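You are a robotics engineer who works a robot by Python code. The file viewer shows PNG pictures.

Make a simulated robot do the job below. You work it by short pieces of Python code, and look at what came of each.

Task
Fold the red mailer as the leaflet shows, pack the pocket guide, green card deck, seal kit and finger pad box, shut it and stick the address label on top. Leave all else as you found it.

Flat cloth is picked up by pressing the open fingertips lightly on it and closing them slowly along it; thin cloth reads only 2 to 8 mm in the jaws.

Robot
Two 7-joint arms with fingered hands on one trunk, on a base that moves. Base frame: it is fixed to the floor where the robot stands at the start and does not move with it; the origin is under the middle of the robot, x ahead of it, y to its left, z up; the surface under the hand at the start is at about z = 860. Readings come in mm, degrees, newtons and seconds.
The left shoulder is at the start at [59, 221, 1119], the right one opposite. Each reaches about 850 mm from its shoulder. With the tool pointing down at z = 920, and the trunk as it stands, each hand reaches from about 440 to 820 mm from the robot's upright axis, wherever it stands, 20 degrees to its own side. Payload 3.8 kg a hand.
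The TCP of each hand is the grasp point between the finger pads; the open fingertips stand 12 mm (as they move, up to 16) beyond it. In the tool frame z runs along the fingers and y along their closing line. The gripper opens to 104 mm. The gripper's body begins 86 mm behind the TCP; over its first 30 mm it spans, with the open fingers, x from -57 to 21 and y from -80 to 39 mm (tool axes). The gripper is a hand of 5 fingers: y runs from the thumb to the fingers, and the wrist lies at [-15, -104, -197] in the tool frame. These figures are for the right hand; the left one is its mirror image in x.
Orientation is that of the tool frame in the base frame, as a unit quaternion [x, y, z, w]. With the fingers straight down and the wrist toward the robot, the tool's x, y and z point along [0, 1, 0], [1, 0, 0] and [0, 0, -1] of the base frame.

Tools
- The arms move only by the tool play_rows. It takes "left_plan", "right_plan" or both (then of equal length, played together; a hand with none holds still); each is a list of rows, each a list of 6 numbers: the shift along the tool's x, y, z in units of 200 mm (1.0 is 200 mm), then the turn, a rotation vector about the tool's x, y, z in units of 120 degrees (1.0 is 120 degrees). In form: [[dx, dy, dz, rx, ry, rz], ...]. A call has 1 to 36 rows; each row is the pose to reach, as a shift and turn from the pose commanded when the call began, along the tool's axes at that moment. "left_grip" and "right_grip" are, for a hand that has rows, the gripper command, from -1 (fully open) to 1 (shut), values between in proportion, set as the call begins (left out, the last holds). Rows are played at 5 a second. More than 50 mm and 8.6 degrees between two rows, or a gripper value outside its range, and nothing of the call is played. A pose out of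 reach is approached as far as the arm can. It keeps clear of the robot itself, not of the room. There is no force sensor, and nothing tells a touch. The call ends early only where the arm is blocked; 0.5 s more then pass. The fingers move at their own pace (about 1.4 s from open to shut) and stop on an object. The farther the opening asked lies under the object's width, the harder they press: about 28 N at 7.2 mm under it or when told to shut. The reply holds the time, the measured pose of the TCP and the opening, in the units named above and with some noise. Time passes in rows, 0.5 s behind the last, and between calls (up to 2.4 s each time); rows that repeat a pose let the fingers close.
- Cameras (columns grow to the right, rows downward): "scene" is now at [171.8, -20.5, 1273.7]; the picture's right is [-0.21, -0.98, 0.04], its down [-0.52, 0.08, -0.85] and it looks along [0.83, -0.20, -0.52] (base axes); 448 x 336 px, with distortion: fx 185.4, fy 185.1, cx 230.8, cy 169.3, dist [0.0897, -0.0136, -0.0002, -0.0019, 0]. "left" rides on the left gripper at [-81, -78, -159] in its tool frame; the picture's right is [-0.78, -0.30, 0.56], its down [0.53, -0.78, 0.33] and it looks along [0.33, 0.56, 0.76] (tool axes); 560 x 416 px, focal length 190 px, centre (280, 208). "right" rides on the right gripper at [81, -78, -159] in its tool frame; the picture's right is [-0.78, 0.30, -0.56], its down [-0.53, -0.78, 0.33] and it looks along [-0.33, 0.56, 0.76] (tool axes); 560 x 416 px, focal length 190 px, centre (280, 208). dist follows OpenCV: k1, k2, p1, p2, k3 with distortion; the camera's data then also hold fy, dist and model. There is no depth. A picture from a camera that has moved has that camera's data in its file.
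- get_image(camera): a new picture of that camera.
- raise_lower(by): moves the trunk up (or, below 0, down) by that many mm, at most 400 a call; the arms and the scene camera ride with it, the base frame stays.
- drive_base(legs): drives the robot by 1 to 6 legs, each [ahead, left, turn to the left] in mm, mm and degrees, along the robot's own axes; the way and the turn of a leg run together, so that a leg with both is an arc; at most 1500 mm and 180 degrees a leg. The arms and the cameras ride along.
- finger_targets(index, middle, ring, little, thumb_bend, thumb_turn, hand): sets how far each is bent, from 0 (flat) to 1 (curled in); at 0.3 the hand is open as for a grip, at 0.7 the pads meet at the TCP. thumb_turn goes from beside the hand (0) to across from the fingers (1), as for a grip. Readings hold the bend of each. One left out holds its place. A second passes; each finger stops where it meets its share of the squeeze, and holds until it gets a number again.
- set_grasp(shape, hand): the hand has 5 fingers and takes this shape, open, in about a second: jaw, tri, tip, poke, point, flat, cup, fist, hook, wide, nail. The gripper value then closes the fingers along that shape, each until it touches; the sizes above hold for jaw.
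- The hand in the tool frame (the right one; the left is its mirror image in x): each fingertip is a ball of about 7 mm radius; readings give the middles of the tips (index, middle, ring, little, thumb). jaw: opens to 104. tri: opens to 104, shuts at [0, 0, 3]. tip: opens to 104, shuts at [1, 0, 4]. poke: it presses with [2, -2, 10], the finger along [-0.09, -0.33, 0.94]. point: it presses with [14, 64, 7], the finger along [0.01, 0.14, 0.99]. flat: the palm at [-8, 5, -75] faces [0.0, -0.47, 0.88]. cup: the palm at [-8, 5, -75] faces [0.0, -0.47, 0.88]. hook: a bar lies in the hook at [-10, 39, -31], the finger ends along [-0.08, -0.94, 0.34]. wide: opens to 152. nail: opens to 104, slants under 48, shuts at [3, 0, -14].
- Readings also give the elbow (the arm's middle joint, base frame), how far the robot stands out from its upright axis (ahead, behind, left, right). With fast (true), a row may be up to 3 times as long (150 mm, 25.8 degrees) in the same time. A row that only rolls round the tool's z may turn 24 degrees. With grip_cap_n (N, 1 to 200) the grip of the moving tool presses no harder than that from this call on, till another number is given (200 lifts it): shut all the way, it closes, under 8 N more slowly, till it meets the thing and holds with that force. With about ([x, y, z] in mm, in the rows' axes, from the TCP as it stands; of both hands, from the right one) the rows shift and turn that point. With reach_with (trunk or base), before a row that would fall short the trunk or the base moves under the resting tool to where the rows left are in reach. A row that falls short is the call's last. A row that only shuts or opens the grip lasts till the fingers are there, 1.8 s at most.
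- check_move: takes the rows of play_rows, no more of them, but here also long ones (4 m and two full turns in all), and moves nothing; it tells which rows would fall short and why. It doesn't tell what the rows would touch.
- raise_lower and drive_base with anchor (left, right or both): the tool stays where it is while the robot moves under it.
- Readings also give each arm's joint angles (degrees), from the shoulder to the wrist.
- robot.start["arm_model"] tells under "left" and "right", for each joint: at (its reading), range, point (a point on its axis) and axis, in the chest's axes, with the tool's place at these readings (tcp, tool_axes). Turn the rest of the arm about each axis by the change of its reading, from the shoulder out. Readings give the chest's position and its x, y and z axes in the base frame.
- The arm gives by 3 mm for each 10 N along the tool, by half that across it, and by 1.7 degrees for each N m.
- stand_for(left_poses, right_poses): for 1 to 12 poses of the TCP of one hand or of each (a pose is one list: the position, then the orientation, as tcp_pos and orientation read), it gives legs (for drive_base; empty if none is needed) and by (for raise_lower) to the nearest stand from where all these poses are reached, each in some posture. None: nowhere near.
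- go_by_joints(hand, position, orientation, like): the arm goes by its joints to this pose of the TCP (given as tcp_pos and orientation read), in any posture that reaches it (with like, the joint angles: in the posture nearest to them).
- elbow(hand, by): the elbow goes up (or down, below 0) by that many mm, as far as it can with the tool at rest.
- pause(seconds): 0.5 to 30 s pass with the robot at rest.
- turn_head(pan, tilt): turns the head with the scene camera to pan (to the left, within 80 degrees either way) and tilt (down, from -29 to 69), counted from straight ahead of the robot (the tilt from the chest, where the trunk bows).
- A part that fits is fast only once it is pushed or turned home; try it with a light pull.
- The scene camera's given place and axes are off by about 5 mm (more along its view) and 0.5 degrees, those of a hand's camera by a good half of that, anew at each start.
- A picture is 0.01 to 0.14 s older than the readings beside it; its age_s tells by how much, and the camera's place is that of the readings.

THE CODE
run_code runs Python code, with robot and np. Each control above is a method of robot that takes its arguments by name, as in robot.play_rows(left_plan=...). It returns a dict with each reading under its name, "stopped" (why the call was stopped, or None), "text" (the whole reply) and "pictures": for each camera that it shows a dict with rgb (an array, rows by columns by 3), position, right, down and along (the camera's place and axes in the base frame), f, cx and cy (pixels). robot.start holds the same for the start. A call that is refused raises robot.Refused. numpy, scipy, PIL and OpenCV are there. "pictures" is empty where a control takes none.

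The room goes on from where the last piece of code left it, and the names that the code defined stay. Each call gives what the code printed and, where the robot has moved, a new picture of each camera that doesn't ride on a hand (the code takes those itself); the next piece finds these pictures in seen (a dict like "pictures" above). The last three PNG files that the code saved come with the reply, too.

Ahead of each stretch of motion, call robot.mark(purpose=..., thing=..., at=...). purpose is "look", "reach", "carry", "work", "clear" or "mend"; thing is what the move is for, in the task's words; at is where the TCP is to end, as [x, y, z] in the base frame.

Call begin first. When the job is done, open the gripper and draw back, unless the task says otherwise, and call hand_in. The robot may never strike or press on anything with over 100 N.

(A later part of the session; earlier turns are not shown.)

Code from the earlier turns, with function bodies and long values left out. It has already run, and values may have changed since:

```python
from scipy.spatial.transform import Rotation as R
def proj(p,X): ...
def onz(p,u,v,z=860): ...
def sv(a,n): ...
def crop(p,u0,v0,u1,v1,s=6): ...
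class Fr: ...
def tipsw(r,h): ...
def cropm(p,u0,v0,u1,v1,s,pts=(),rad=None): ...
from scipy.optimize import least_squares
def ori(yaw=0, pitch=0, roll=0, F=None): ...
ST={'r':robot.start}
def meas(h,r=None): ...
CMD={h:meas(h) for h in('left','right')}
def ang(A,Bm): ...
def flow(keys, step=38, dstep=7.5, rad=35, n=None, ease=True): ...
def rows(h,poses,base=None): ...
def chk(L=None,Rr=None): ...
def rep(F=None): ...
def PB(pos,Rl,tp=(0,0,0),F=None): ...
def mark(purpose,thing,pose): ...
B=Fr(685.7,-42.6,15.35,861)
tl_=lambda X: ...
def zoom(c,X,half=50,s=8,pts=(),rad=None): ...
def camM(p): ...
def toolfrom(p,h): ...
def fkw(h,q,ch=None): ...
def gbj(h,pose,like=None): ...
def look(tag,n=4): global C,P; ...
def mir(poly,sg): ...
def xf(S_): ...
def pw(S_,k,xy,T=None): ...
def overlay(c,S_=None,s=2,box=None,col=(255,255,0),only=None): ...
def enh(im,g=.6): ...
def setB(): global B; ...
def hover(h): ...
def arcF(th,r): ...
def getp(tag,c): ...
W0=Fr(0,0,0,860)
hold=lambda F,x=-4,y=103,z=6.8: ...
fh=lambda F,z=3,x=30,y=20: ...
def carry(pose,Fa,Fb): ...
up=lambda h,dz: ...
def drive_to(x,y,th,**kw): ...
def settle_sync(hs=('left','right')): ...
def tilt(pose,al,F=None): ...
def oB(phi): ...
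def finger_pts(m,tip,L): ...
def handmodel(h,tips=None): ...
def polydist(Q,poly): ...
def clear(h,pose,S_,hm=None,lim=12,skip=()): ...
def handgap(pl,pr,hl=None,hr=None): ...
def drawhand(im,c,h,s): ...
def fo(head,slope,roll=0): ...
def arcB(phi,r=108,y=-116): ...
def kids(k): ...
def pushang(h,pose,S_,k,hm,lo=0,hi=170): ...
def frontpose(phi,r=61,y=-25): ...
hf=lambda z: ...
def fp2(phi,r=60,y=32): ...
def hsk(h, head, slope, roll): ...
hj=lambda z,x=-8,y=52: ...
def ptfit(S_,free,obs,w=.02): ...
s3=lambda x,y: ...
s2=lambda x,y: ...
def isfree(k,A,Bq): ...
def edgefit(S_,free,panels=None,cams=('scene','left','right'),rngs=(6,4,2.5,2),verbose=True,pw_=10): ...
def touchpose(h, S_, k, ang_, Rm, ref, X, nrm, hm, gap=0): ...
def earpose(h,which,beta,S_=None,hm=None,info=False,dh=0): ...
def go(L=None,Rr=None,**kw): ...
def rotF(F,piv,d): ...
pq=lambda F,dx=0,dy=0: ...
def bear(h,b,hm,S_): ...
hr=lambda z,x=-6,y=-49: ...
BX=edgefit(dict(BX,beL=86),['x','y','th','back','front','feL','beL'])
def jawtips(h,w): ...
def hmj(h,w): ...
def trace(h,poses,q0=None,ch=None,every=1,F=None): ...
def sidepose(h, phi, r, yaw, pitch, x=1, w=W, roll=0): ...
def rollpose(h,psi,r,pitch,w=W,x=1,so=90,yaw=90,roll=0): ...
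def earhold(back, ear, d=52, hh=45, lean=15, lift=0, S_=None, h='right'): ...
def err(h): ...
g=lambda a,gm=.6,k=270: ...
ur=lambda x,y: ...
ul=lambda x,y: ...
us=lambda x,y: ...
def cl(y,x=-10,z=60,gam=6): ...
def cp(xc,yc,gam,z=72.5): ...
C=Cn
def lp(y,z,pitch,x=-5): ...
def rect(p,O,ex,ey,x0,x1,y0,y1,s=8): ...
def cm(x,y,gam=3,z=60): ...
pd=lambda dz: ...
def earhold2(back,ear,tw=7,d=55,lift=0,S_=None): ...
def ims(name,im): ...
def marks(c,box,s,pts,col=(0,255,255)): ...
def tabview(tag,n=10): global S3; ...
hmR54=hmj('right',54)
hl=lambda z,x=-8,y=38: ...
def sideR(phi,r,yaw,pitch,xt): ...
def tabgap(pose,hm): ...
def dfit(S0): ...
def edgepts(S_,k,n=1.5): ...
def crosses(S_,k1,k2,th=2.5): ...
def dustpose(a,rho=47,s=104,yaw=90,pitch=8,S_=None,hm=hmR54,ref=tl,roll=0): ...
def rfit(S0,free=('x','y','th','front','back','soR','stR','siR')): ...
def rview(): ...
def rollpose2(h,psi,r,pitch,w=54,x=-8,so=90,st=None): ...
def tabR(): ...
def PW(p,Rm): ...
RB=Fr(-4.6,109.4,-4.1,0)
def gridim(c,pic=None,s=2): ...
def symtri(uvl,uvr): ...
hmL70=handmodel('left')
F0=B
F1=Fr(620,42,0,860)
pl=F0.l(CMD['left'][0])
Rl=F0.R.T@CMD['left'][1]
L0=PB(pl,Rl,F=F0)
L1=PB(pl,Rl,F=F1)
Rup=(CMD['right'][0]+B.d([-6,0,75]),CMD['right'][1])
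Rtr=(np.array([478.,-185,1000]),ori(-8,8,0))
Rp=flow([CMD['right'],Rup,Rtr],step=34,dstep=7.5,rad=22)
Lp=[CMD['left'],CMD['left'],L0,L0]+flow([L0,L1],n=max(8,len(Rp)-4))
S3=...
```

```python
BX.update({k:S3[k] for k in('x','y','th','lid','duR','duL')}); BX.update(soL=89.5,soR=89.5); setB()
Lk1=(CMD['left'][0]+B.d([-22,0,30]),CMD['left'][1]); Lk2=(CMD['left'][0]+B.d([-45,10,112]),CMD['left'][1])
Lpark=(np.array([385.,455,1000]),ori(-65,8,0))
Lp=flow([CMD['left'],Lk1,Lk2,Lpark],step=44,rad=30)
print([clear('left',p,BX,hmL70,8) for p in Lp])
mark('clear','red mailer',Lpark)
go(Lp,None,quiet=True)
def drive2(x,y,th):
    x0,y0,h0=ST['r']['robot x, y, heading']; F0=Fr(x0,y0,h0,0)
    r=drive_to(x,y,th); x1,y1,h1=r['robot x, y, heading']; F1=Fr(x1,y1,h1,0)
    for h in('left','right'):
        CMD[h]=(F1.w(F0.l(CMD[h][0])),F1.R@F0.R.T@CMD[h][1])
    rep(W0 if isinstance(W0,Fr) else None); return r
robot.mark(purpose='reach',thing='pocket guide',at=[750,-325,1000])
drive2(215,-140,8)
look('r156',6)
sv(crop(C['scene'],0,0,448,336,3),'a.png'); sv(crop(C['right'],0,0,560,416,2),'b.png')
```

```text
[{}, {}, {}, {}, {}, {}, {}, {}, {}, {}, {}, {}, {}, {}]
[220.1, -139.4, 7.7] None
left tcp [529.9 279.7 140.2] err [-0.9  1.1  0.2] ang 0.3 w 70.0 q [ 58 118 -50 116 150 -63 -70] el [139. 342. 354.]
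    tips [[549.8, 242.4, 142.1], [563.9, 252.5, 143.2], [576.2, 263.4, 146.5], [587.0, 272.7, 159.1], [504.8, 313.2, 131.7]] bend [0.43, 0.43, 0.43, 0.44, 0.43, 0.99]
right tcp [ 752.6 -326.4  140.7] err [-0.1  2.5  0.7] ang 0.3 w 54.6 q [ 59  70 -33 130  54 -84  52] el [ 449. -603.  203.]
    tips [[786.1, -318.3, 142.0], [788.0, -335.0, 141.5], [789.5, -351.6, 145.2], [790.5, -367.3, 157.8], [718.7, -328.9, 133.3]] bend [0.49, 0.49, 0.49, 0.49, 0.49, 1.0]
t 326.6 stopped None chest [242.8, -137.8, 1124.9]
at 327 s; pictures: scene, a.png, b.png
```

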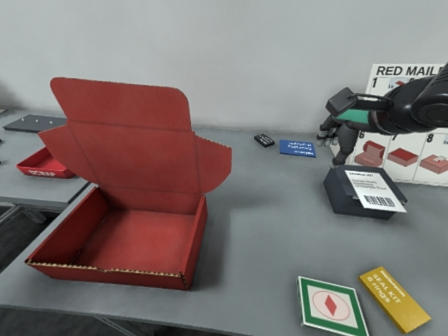

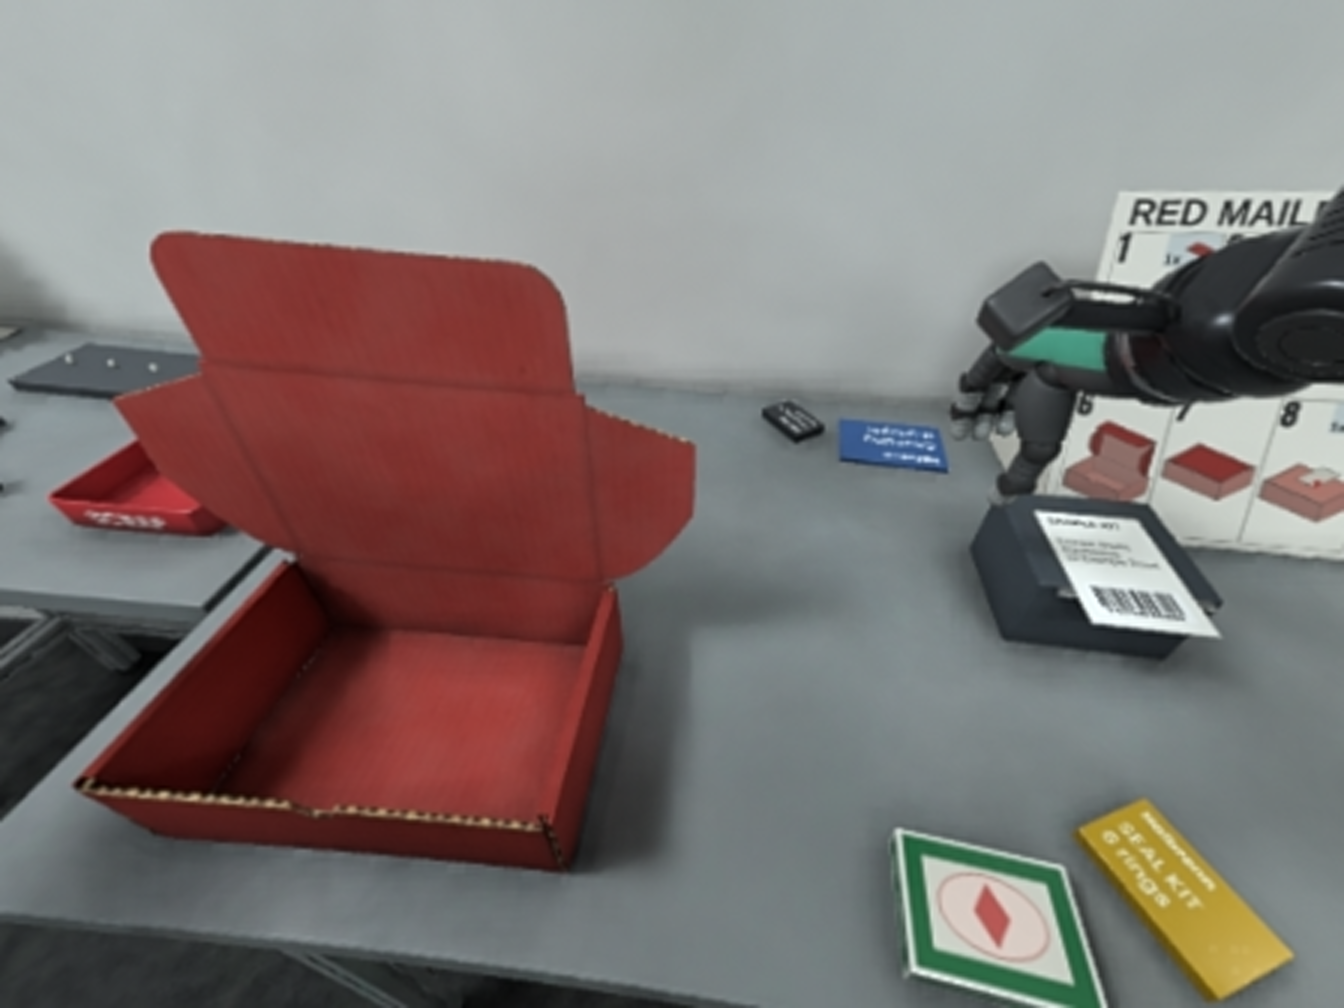

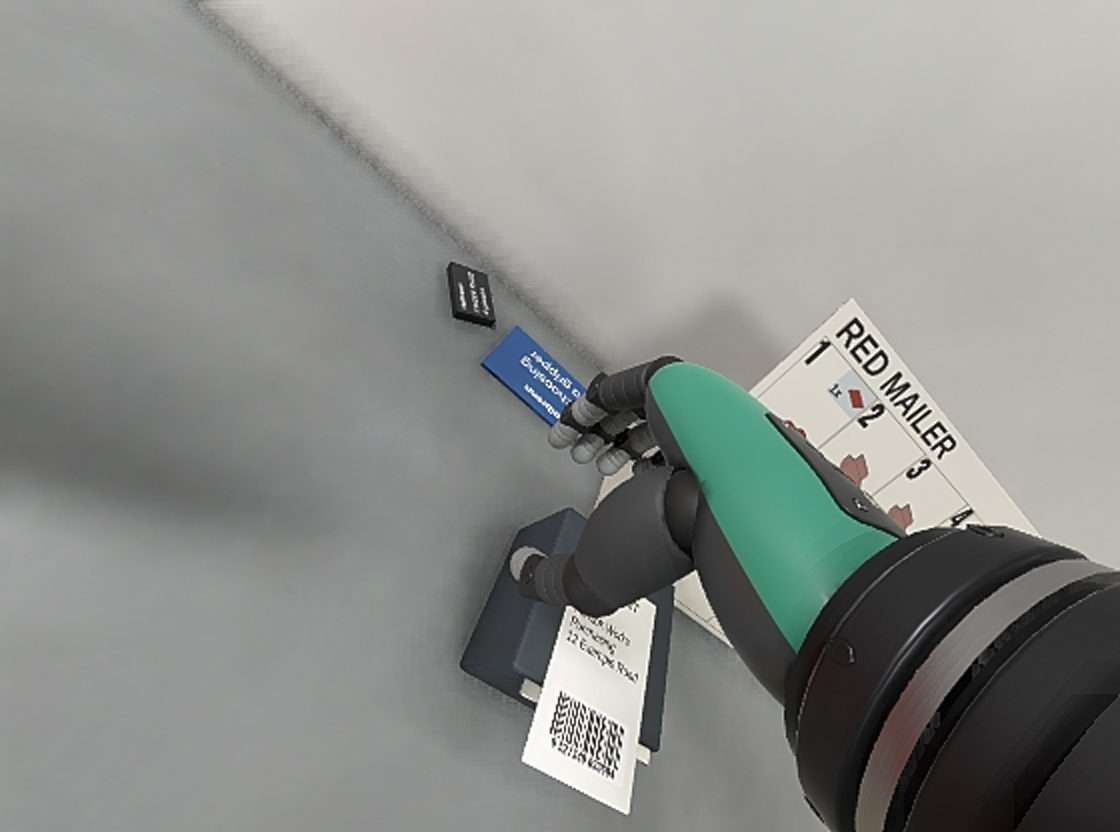

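```python
look('r157',16)
sv(cropm(C['right'],215,120,305,220,12) if False else crop(C['right'],215,120,305,220,12),'a.png')
sv(crop(C['scene'],245,125,325,165,16),'b.png')
sv(crop(getp('r155','right'),260,95,330,170,14),'c.png')
```

```text
at 327 s; pictures: a.png, b.png, c.png
```

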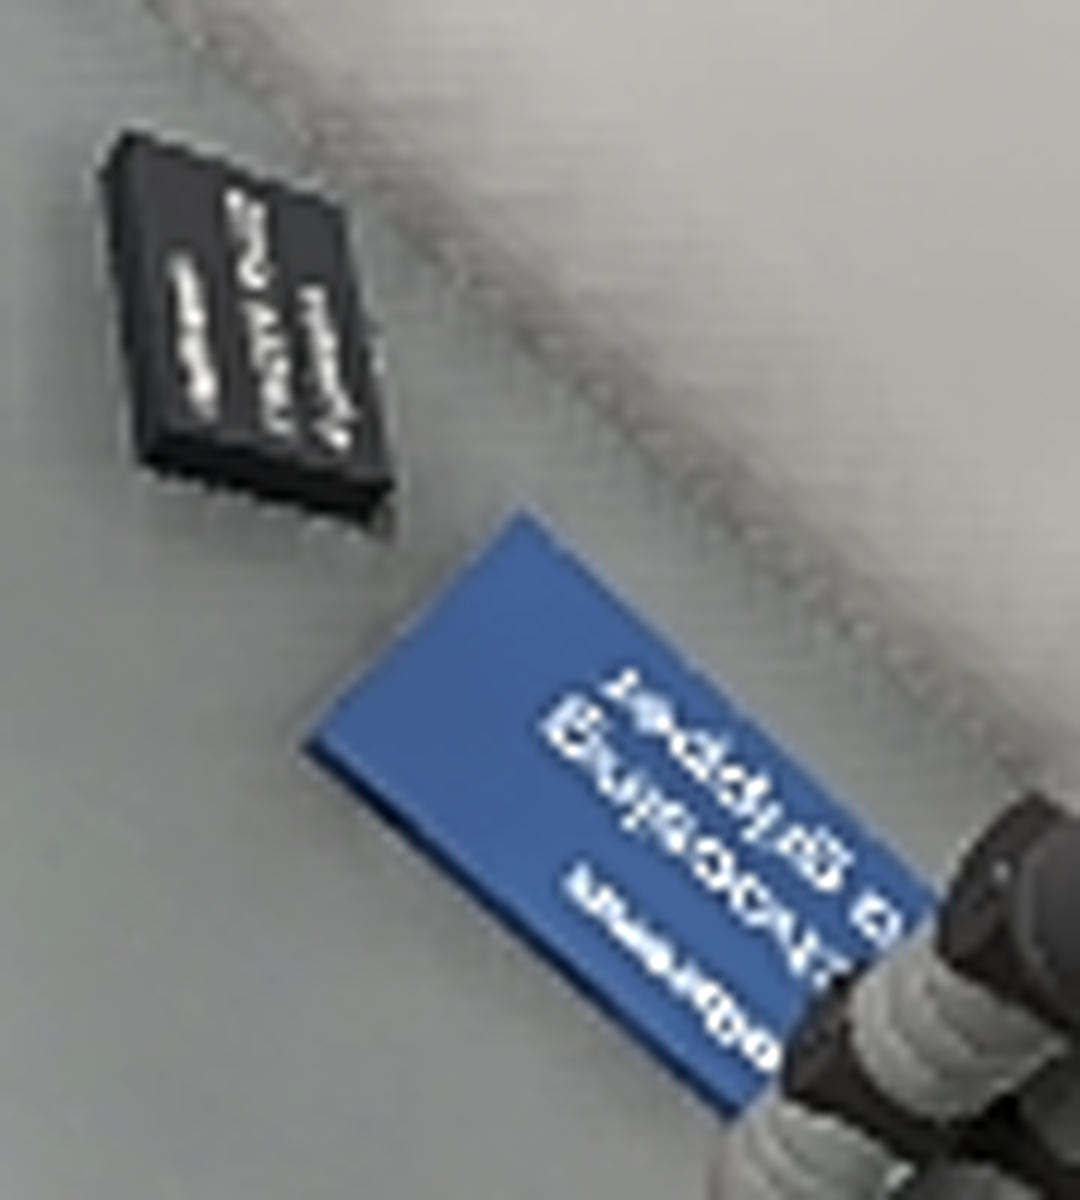

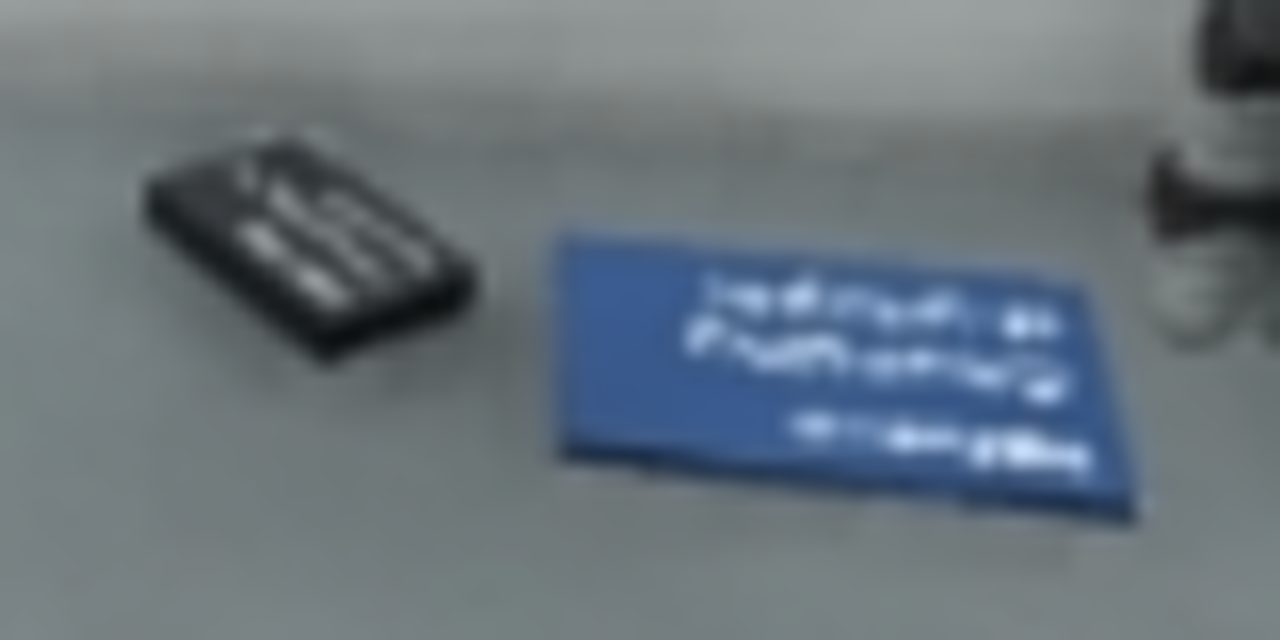

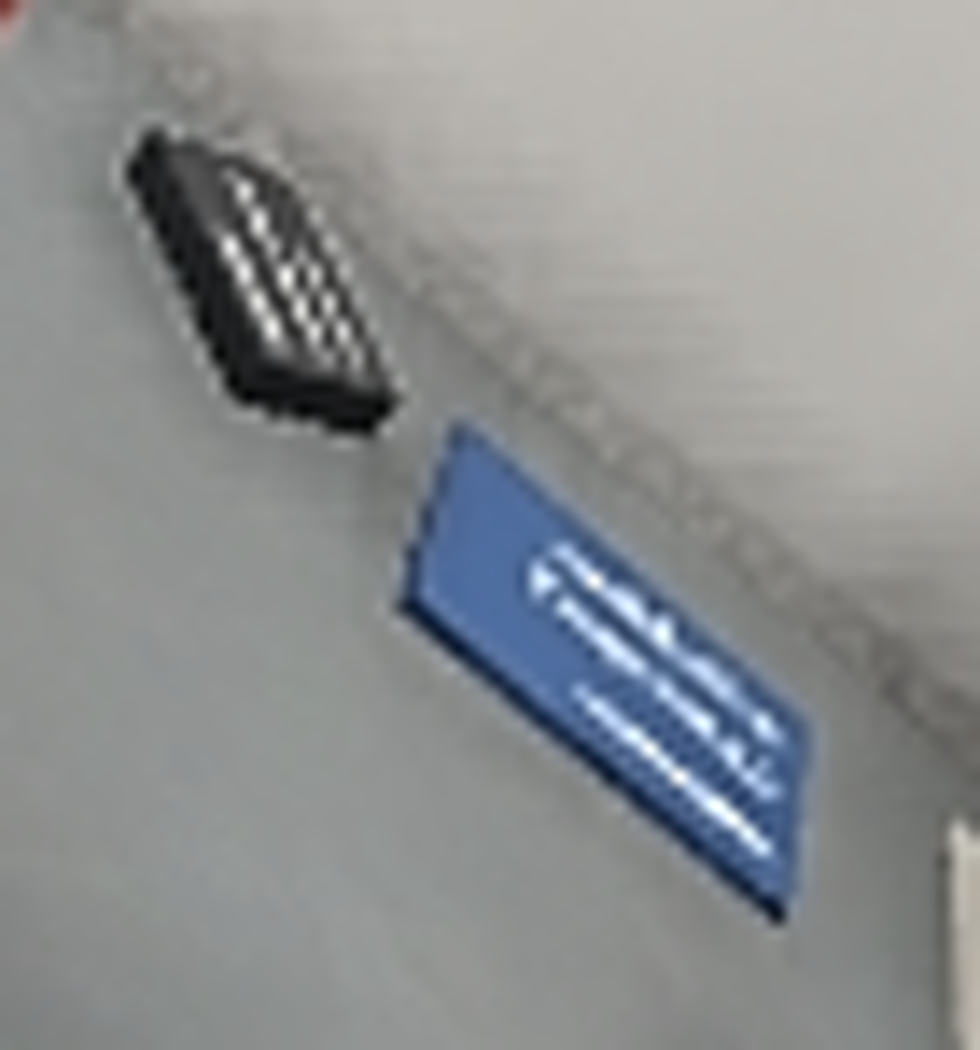

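```python
def px(o,s,u,v): return (u/s+o[0]-.5,v/s+o[1]-.5)
def cubfit(obs,x0,z0=859.5):
    # obs: (pic,(u,v),(sx,sy,top),w); params x,y,th,Lx,Ly,h
    def pt(x,k): return Fr(x[0],x[1],x[2],z0).w((k[0]*x[3]/2,k[1]*x[4]/2,k[2]*x[5]))
    f=lambda x:np.concatenate([(proj(p,pt(x,k))-np.array(uv))*w for p,uv,k,w in obs])
    s=least_squares(f,np.array(x0,float)); print(s.x.round(1),'res',np.abs(s.fun).max().round(2),np.abs(s.fun).mean().round(2)); return s.x
pr,ps_,po=C['right'],C['scene'],getp('r155','right')
a=lambda u,v:px((215,120),12,u,v); b=lambda u,v:px((245,125),16,u,v); c=lambda u,v:px((260,95),14,u,v)
oR=[(pr,a(305,755),(-1,1,0),1),(pr,a(312,738),(-1,1,1),1),(pr,a(523,505),(1,1,1),1)]
oS=[(ps_,b(553,233),(1,1,1),1),(ps_,b(1085,278),(1,-1,1),1),(ps_,b(1133,497),(-1,-1,1),1),(ps_,b(556,435),(-1,1,1),1),(ps_,b(556,460),(-1,1,0),1),(ps_,b(1137,525),(-1,-1,0),1)]
oO=[(po,c(462,420),(1,1,1),1),(po,c(815,722),(1,-1,1),1),(po,c(790,905),(-1,-1,1),1),(po,c(778,925),(-1,-1,0),1),(po,c(397,603),(-1,1,0),1)]
x0=[965,-333,0,92,120,5]
cubfit(oS,x0);cubfit(oO,x0); GU=cubfit(oR+oS+oO,x0)
for u,v,z in[(305,755,859.5),(728,1123,859.5),(523,505,865.5),(935,897,865.5)]: print(onz(pr,*a(u,v),z).round(1))
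pR=[(pr,a(128,132),(1,1,1),1),(pr,a(342,203),(1,-1,1),1),(pr,a(395,487),(-1,-1,1),1),(pr,a(158,428),(-1,1,1),1),(pr,a(102,175),(1,1,0),1),(pr,a(138,465),(-1,1,0),1),(pr,a(372,525),(-1,-1,0),1)]
pS=[(ps_,b(145,180),(1,1,1),1),(ps_,b(288,137),(1,-1,1),1),(ps_,b(478,270),(-1,-1,1),1),(ps_,b(328,320),(-1,1,1),1),(ps_,b(145,215),(1,1,0),1),(ps_,b(326,364),(-1,1,0),1),(ps_,b(478,305),(-1,-1,0),1)]
pO=[(po,c(155,128),(1,1,1),1),(po,c(128,175),(1,1,0),1),(po,c(235,402),(-1,1,0),1),(po,c(372,435),(-1,-1,0),1),(po,c(400,400),(-1,-1,1),1),(po,c(277,168),(1,-1,1),1)]
x0=[1005,-218,28,70,45,15]
cubfit(pR,x0);cubfit(pS,x0);cubfit(pO,x0); PD=cubfit(pR+pS+pO,x0)
print('wall',[onz(pr,*a(*uv)).round() for uv in[(320,140),(600,390),(850,620),(1010,780)]])
sv(crop(C['scene'],285,255,445,336,8),'a.png'); sv(crop(C['right'],220,245,350,416,7),'b.png'); sv(crop(C['scene'],315,155,415,228,12),'c.png')
```

```text
[ 967.8 -332.5   -5.9   83.6  120.     6.4] res 0.49 0.19
[ 968.4 -331.5   -6.3   84.   119.4    5.1] res 0.3 0.13
[ 966.6 -331.6   -5.2   84.1  119.6    5.8] res 0.77 0.29
[ 929.1 -269.   859.5]
[ 919.2 -366.6  859.5]
[1012.8 -275.4  865.5]
[ 998.8 -387.7  865.5]
[1001.9 -216.5   34.8   69.    44.6   10.9] res 0.5 0.19
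[1006.9 -218.6   35.3   70.1   44.2    9.9] res 0.35 0.15
[1004.5 -216.5   36.6   68.8   41.5   12.2] res 0.45 0.21
[1002.5 -216.6   35.2   69.1   44.    11.6] res 1.13 0.36
wall [array([1070., -202.,  860.]), array([1067., -276.,  860.]), array([1062., -348.,  860.]), array([1054., -398.,  860.])]
at 327 s; pictures: a.png, b.png, c.png
```

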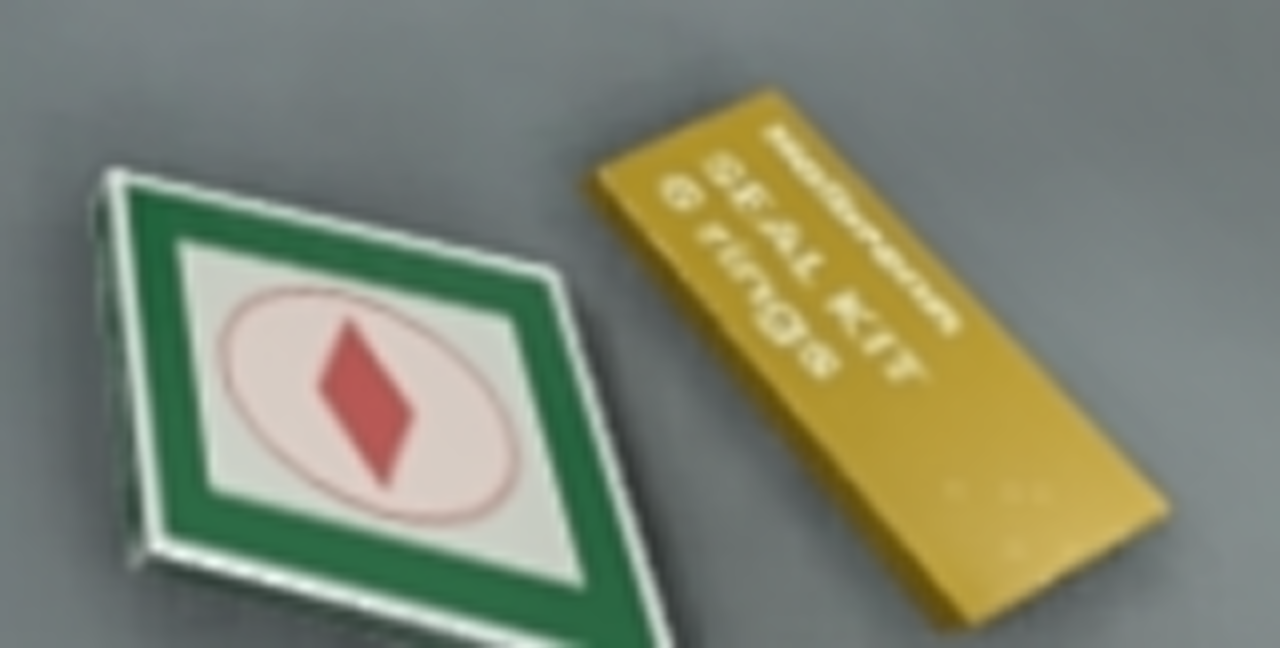

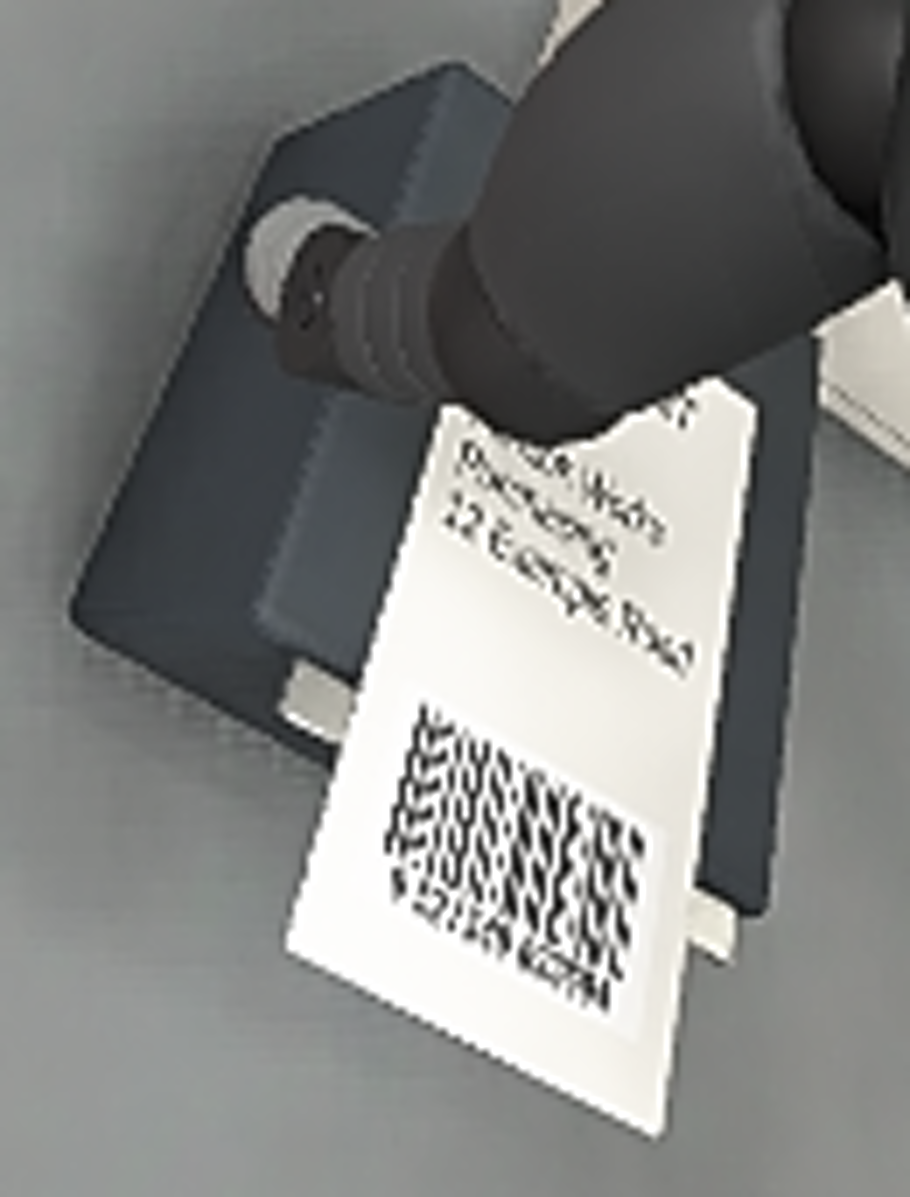

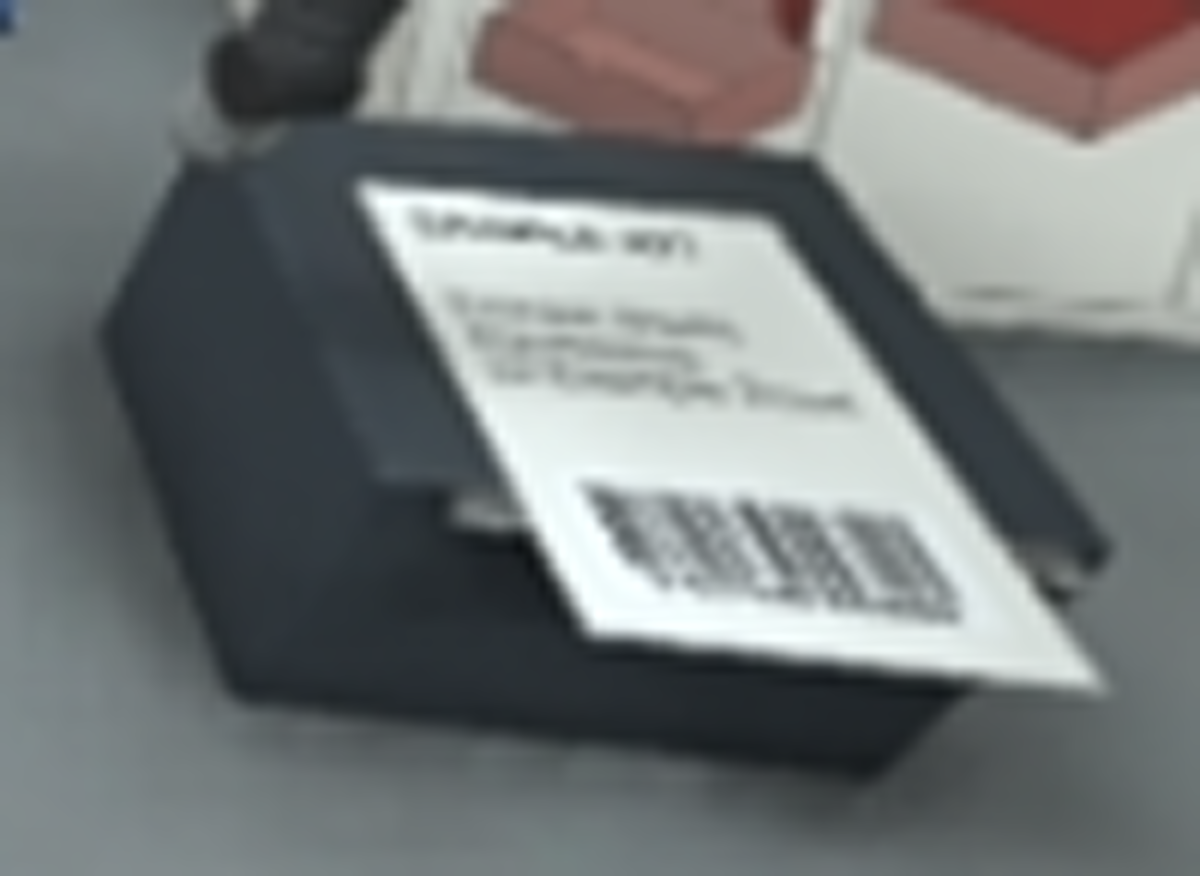

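```python
p=getp('r138','right'); sv(g(crop(p,170,100,400,300,5),.5),'a.png')
p=getp('r137','right'); sv(g(crop(p,150,120,400,340,5),.5),'b.png')
gG=(np.array([965.,-330,871]),ori(-5.7,0,0))
def chk1(h,pose,via=()):
    t=robot.check_move(**{h+'_plan':rows(h,list(via)+[pose])})['text']; print(t.split('\n')[0][:400])
chk1('right',gG)
for yaw,pt,rl in[(-55,0,0),(-55,2,8),(-45,2,8),(-55,4,14)]:
    chk1('right',(np.array([1002.,-216.5,871]),ori(yaw,pt,rl)))
print(ST['r']['chest position'])
```

```text
every row is in reach
right hand would fall short: row 1 (row 1: the arm is stretched; short by 24.0 mm and 4.0 degrees; the last pose is in reach with the trunk moved by -100.0 mm; with reach_with the robot looks for a place from which the rows are in reach)
right hand would fall short: row 1 (row 1: the arm is stretched; short by 4.0 mm and 1.0 degrees; the last pose is in reach with the trunk moved by -150.0 mm; with reach_with the robot looks for a place from which the rows are in reach)
every row is in reach
every row is in reach
[242.8, -137.8, 1124.9]
at 327 s; pictures: scene, a.png, b.png
```

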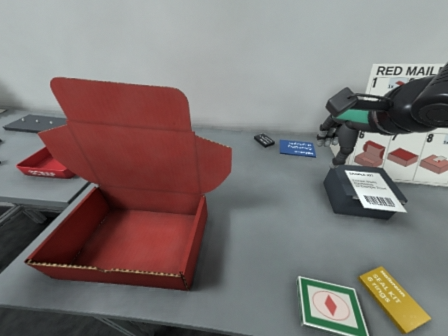

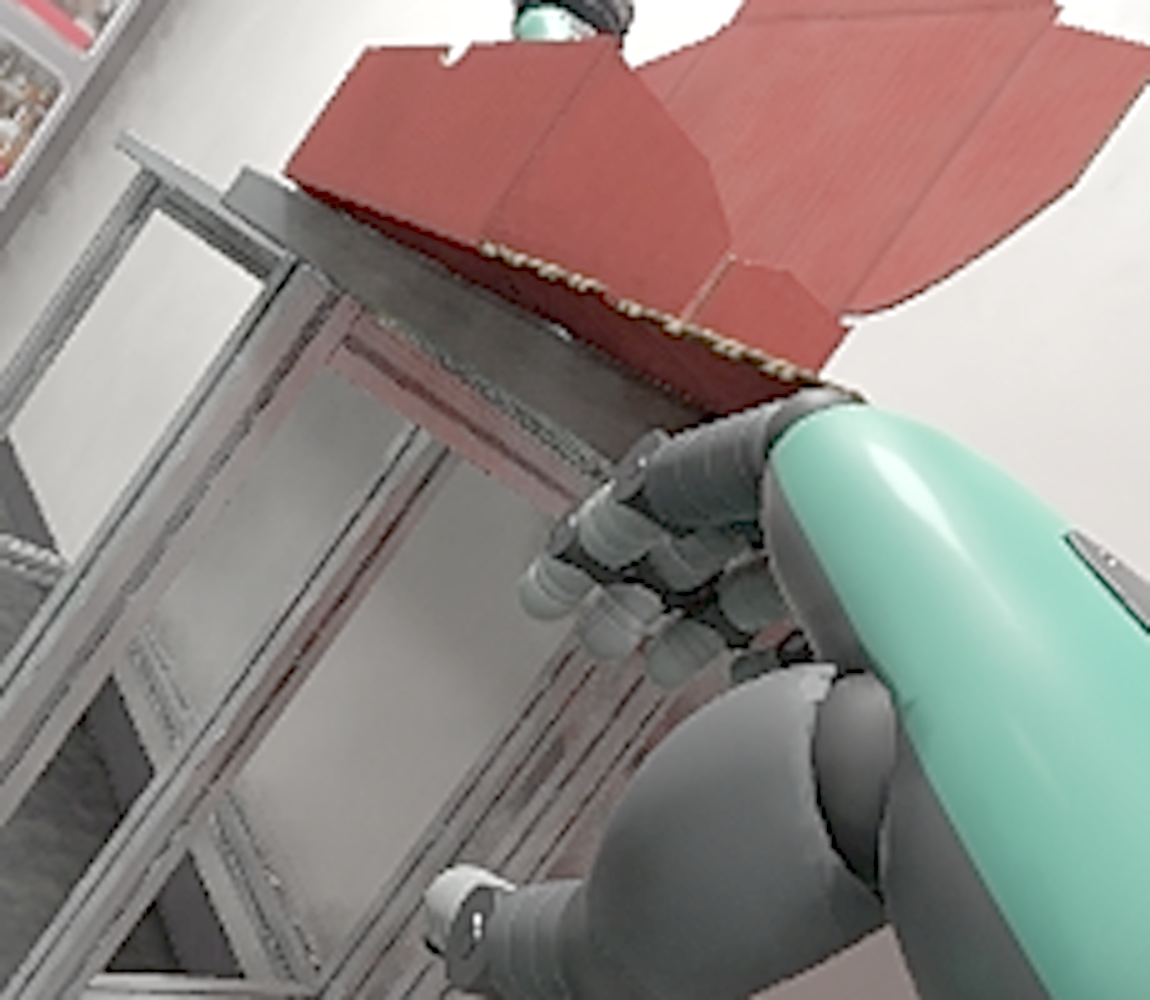

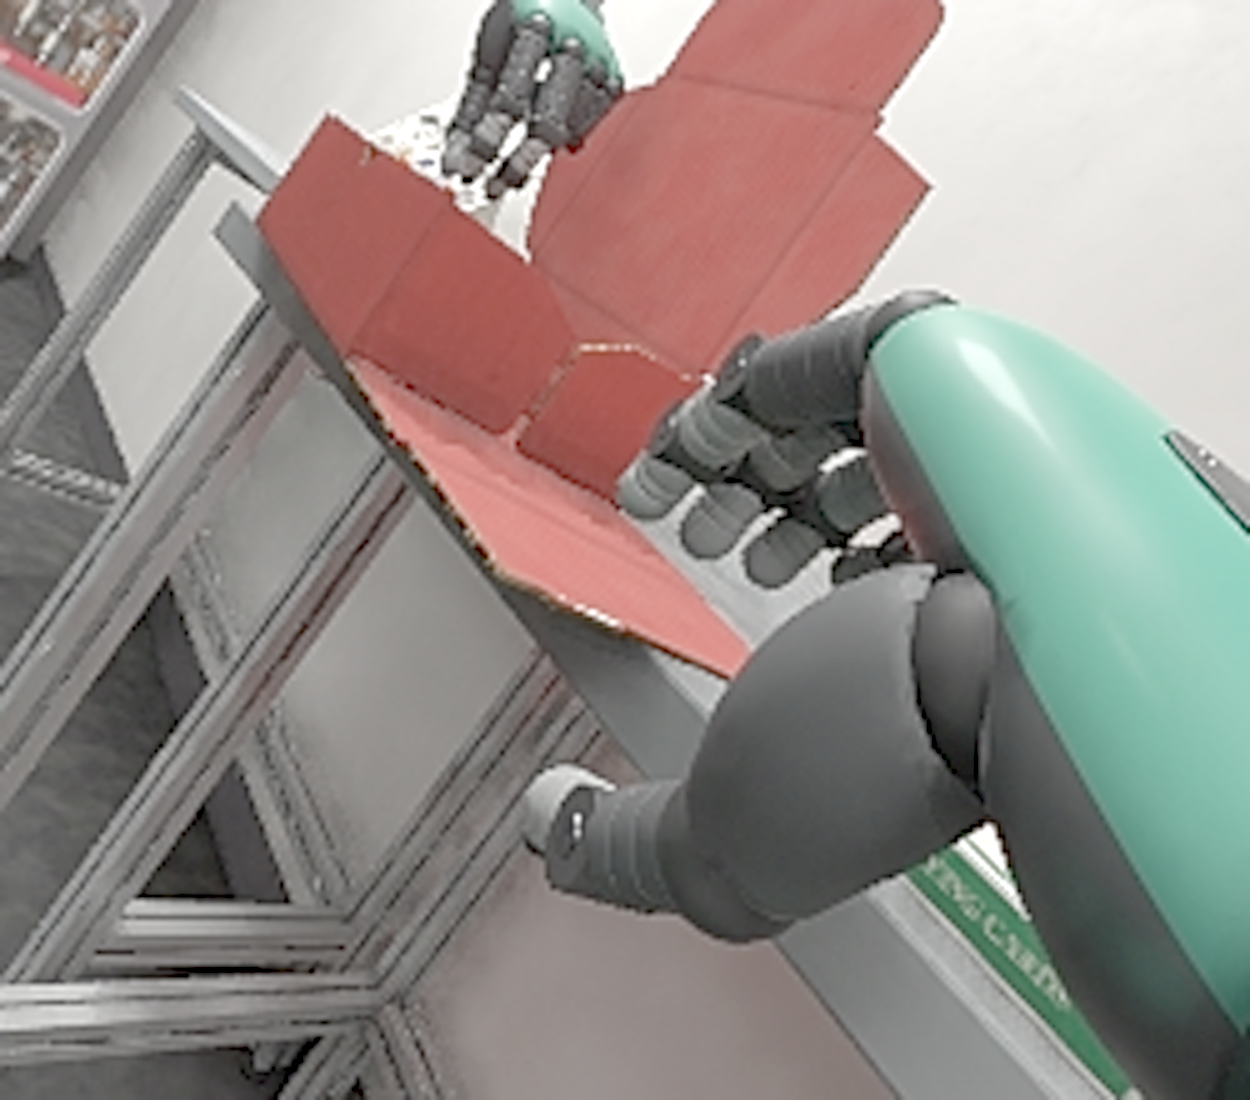

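```python
Rg=ori(-5.7,0,0); FG=Fr(965,-330.5,-5.7,860)
pre=(FG.w((0,2.5,42)),Rg)
A=flow([CMD['right'],(FG.w((-45,2.5,105)),Rg),pre],step=42,rad=40)
mark('reach','pocket guide',pre)
go(None,A,rg=-1,quiet=True); rep(FG)
look('r158',8)
def cubpts(x,z0=859.5):
    F=Fr(x[0],x[1],x[2],z0); out=[]
    for t in (0,1):
        c=[F.w((a*x[3]/2,b*x[4]/2,t*x[5])) for a,b in[(-1,-1),(-1,1),(1,1),(1,-1),(-1,-1)]]
        for u,v in zip(c[:-1],c[1:]): out+=list(np.linspace(u,v,12))
    return np.array(out)
bx=(170,110,350,320)
sv(marks('right',bx,6,np.vstack([cubpts(GU),cubpts(PD)])),'a.png')
sv(marks('scene',(245,100,345,175),10,cubpts(GU)),'b.png')
```

```text
left tcp [-495.   566.   141.1] err [-2.4  3.1  1.1] ang 0.2 w 70.0 q [ 58 118 -50 116 150 -63 -70] el [-890.  586.  350.]
    tips [[-471.4, 530.9, 143.1], [-458.4, 542.3, 144.2], [-447.3, 554.4, 147.4], [-437.5, 564.8, 160.1], [-523.2, 596.9, 132.6]] bend [0.43, 0.43, 0.43, 0.44, 0.43, 0.99]
right tcp [-2.5  7.5 42.4] err [-2.5  5.   0.4] ang 0.3 w 97.9 q [ 75  35 -48  68  39 -75  35] el [-381. -172.  167.]
    tips [[54.9, 14.5, 39.1], [56.6, -2.6, 38.6], [56.7, -19.7, 42.2], [54.4, -35.0, 61.4], [-61.6, 7.1, 40.0]] bend [0.31, 0.3, 0.3, 0.3, 0.34, 0.98]
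t 328.7 stopped None chest [242.6, -136.8, 1123.8]
at 332 s; pictures: scene, a.png, b.png
```

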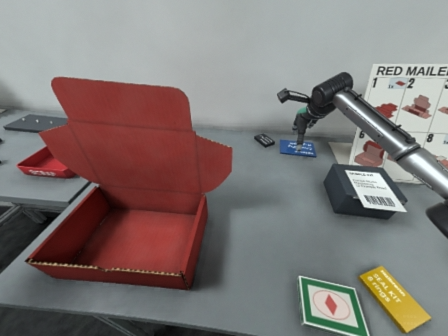

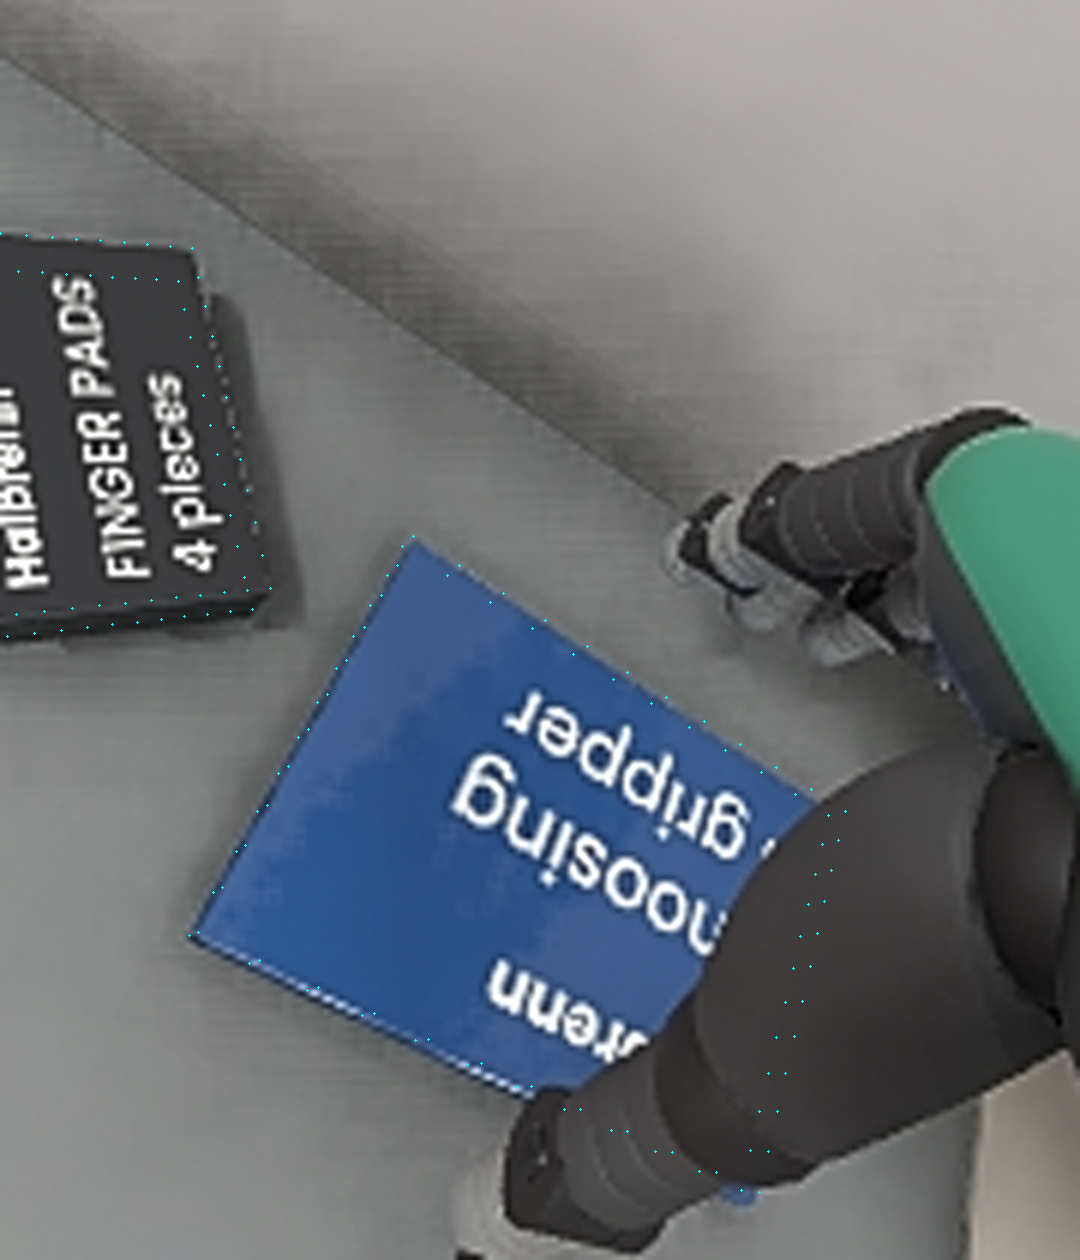

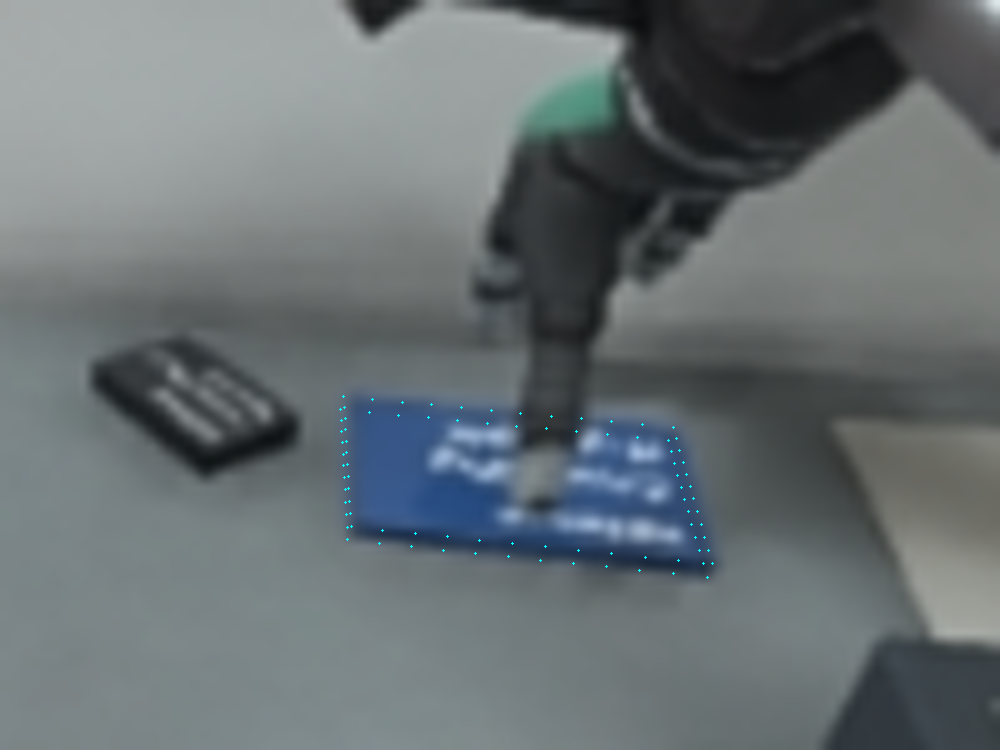

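```python
def camsync(h,n=6):
    ps=[toolfrom(robot.get_image(camera=h)['pictures'][h],h) for i in range(n)]
    p=np.mean([q[0] for q in ps],0); Rm=R.from_matrix(np.array([q[1] for q in ps])).mean().as_matrix()
    print(h,'cam-CMD',(p-CMD[h][0]).round(1),'ang %.2f'%ang(Rm,CMD[h][1]),'spread',np.std([q[0] for q in ps],0).round(2)); return p,Rm
pR_=camsync('right'); pL_=camsync('left')
CMD['right']=(np.r_[pR_[0][:2],CMD['right'][0][2]],CMD['right'][1]); CMD['left']=(np.r_[pL_[0][:2],CMD['left'][0][2]],CMD['left'][1])
FG=Fr(966.3,-331.6,-5.3,860); Rg=ori(-5.3,0,0)
gp=(FG.w((0,2.5,10.5)),Rg)
mark('reach','pocket guide',gp)
go(None,[(FG.w((0,2.5,z)),Rg) for z in(30,18,12.5,10.5)],quiet=True); print((meas('right')[0]-gp[0]).round(1))
go(None,[gp],rg=1,grip_cap_n=15,quiet=True); rep(FG)
look('r159',4)
sv(marks('right',(150,110,350,340),5,cubpts(GU)),'a.png')
```

```text
right cam-CMD [-2.8  6.1  0.9] ang 0.27 spread [0. 0. 0.]
left cam-CMD [-2.2  3.2  0.7] ang 0.28 spread [0. 0. 0.]
[ 1.6 -3.2  0.3]
left tcp [-492.3  570.5  140.9] err [0.2 0.1 0.9] ang 0.2 w 70.0 q [ 58 118 -50 116 150 -63 -70] el [-887.  593.  350.]
    tips [[-469.0, 535.1, 142.9], [-455.9, 546.5, 144.0], [-444.7, 558.5, 147.2], [-434.8, 568.8, 159.9], [-520.3, 601.5, 132.4]] bend [0.43, 0.43, 0.43, 0.44, 0.43, 0.99]
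right tcp [ 1.9 -0.6 10.7] err [ 1.9 -3.1  0.2] ang 0.2 w 85.1 q [ 73  35 -48  66  39 -70  34] el [-390. -169.  156.]
    tips [[52.0, 5.6, 6.5], [47.3, -11.4, 7.5], [44.9, -27.5, 11.1], [48.7, -43.8, 25.0], [-50.4, -1.4, 7.7]] bend [0.37, 0.41, 0.42, 0.41, 0.36, 0.98]
t 339.2 stopped None chest [242.7, -136.7, 1123.8]
at 339 s; pictures: scene, a.png
```

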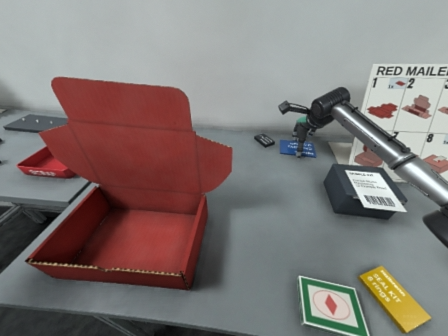

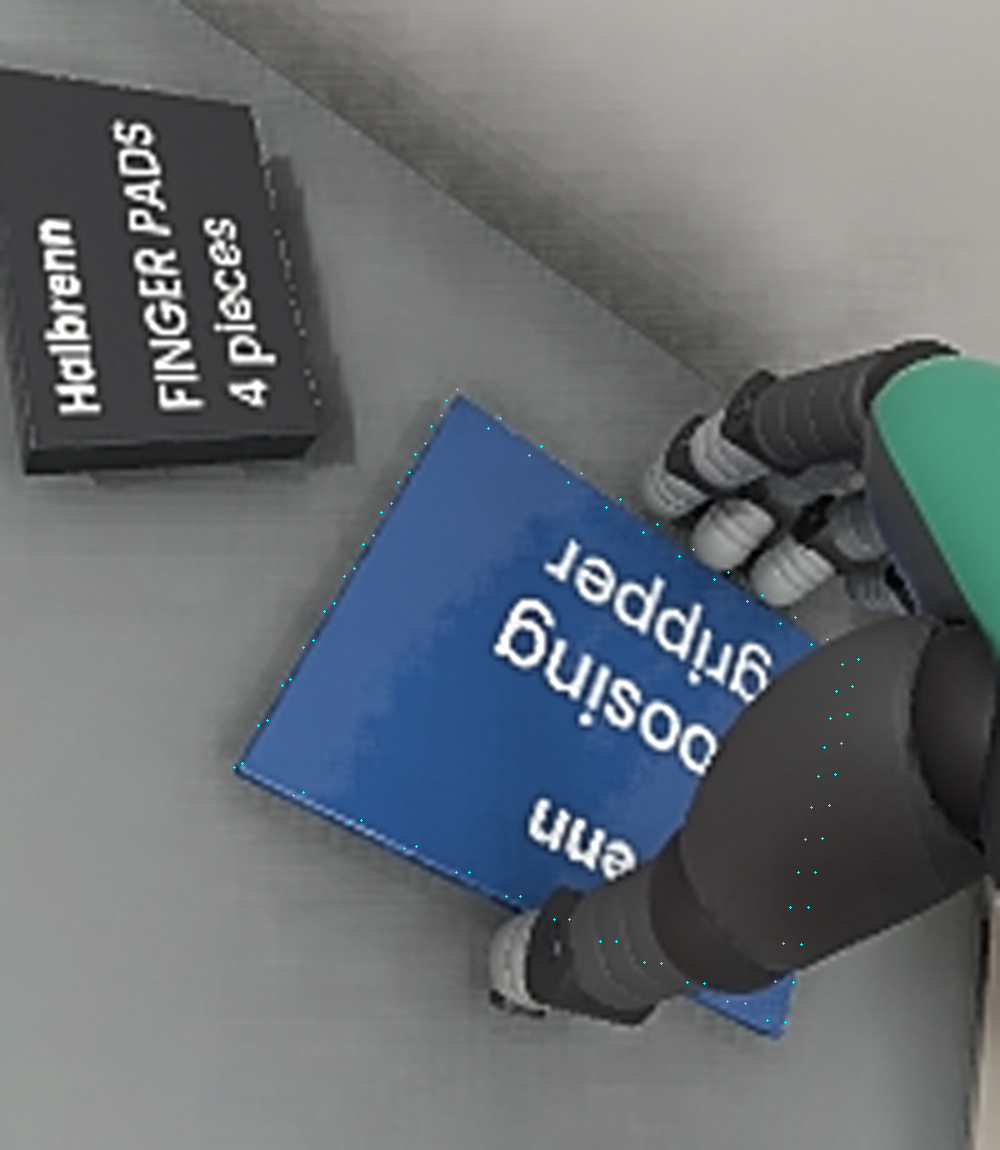

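```python
CMD['right']=(CMD['right'][0]+[1.6,-3.2,0],CMD['right'][1])
r=robot.pause(seconds=1); ST['r']=r; print(FG.l(tipsw(r,'right')).round(1).tolist(),r['right_grip_width'])
mark('carry','pocket guide',up('right',30))
go(None,[up('right',z) for z in(3,9,18,30)],quiet=True); rep(FG)
look('r160',4)
sv(crop(C['right'],150,110,350,340,5),'a.png'); sv(crop(C['scene'],245,100,345,175,10),'b.png')
```

```text
[[49.2, 6.1, 7.1], [47.8, -11.7, 7.7], [43.8, -27.0, 11.5], [46.2, -42.9, 25.0], [-46.8, -0.8, 8.0]] 80.7
left tcp [-492.3  570.5  140.9] err [0.2 0.1 0.9] ang 0.2 w 70.0 q [ 58 118 -50 116 150 -63 -70] el [-887.  593.  350.]
    tips [[-469.0, 535.1, 142.9], [-455.9, 546.5, 144.0], [-444.7, 558.5, 147.2], [-434.8, 568.8, 159.9], [-520.3, 601.5, 132.4]] bend [0.43, 0.43, 0.43, 0.44, 0.43, 0.99]
right tcp [ 1.3  0.1 43.5] err [-0.6  0.7  3. ] ang 0.3 w 55.5 q [ 75  34 -47  66  39 -74  33] el [-387. -171.  170.]
    tips [[37.1, 6.4, 39.8], [33.0, -11.0, 39.0], [33.6, -26.7, 43.9], [33.3, -41.7, 54.8], [-33.6, 0.3, 40.3]] bend [0.47, 0.51, 0.51, 0.53, 0.48, 1.0]
t 341.5 stopped None chest [242.7, -136.7, 1123.8]
at 343 s; pictures: scene, a.png, b.png
```

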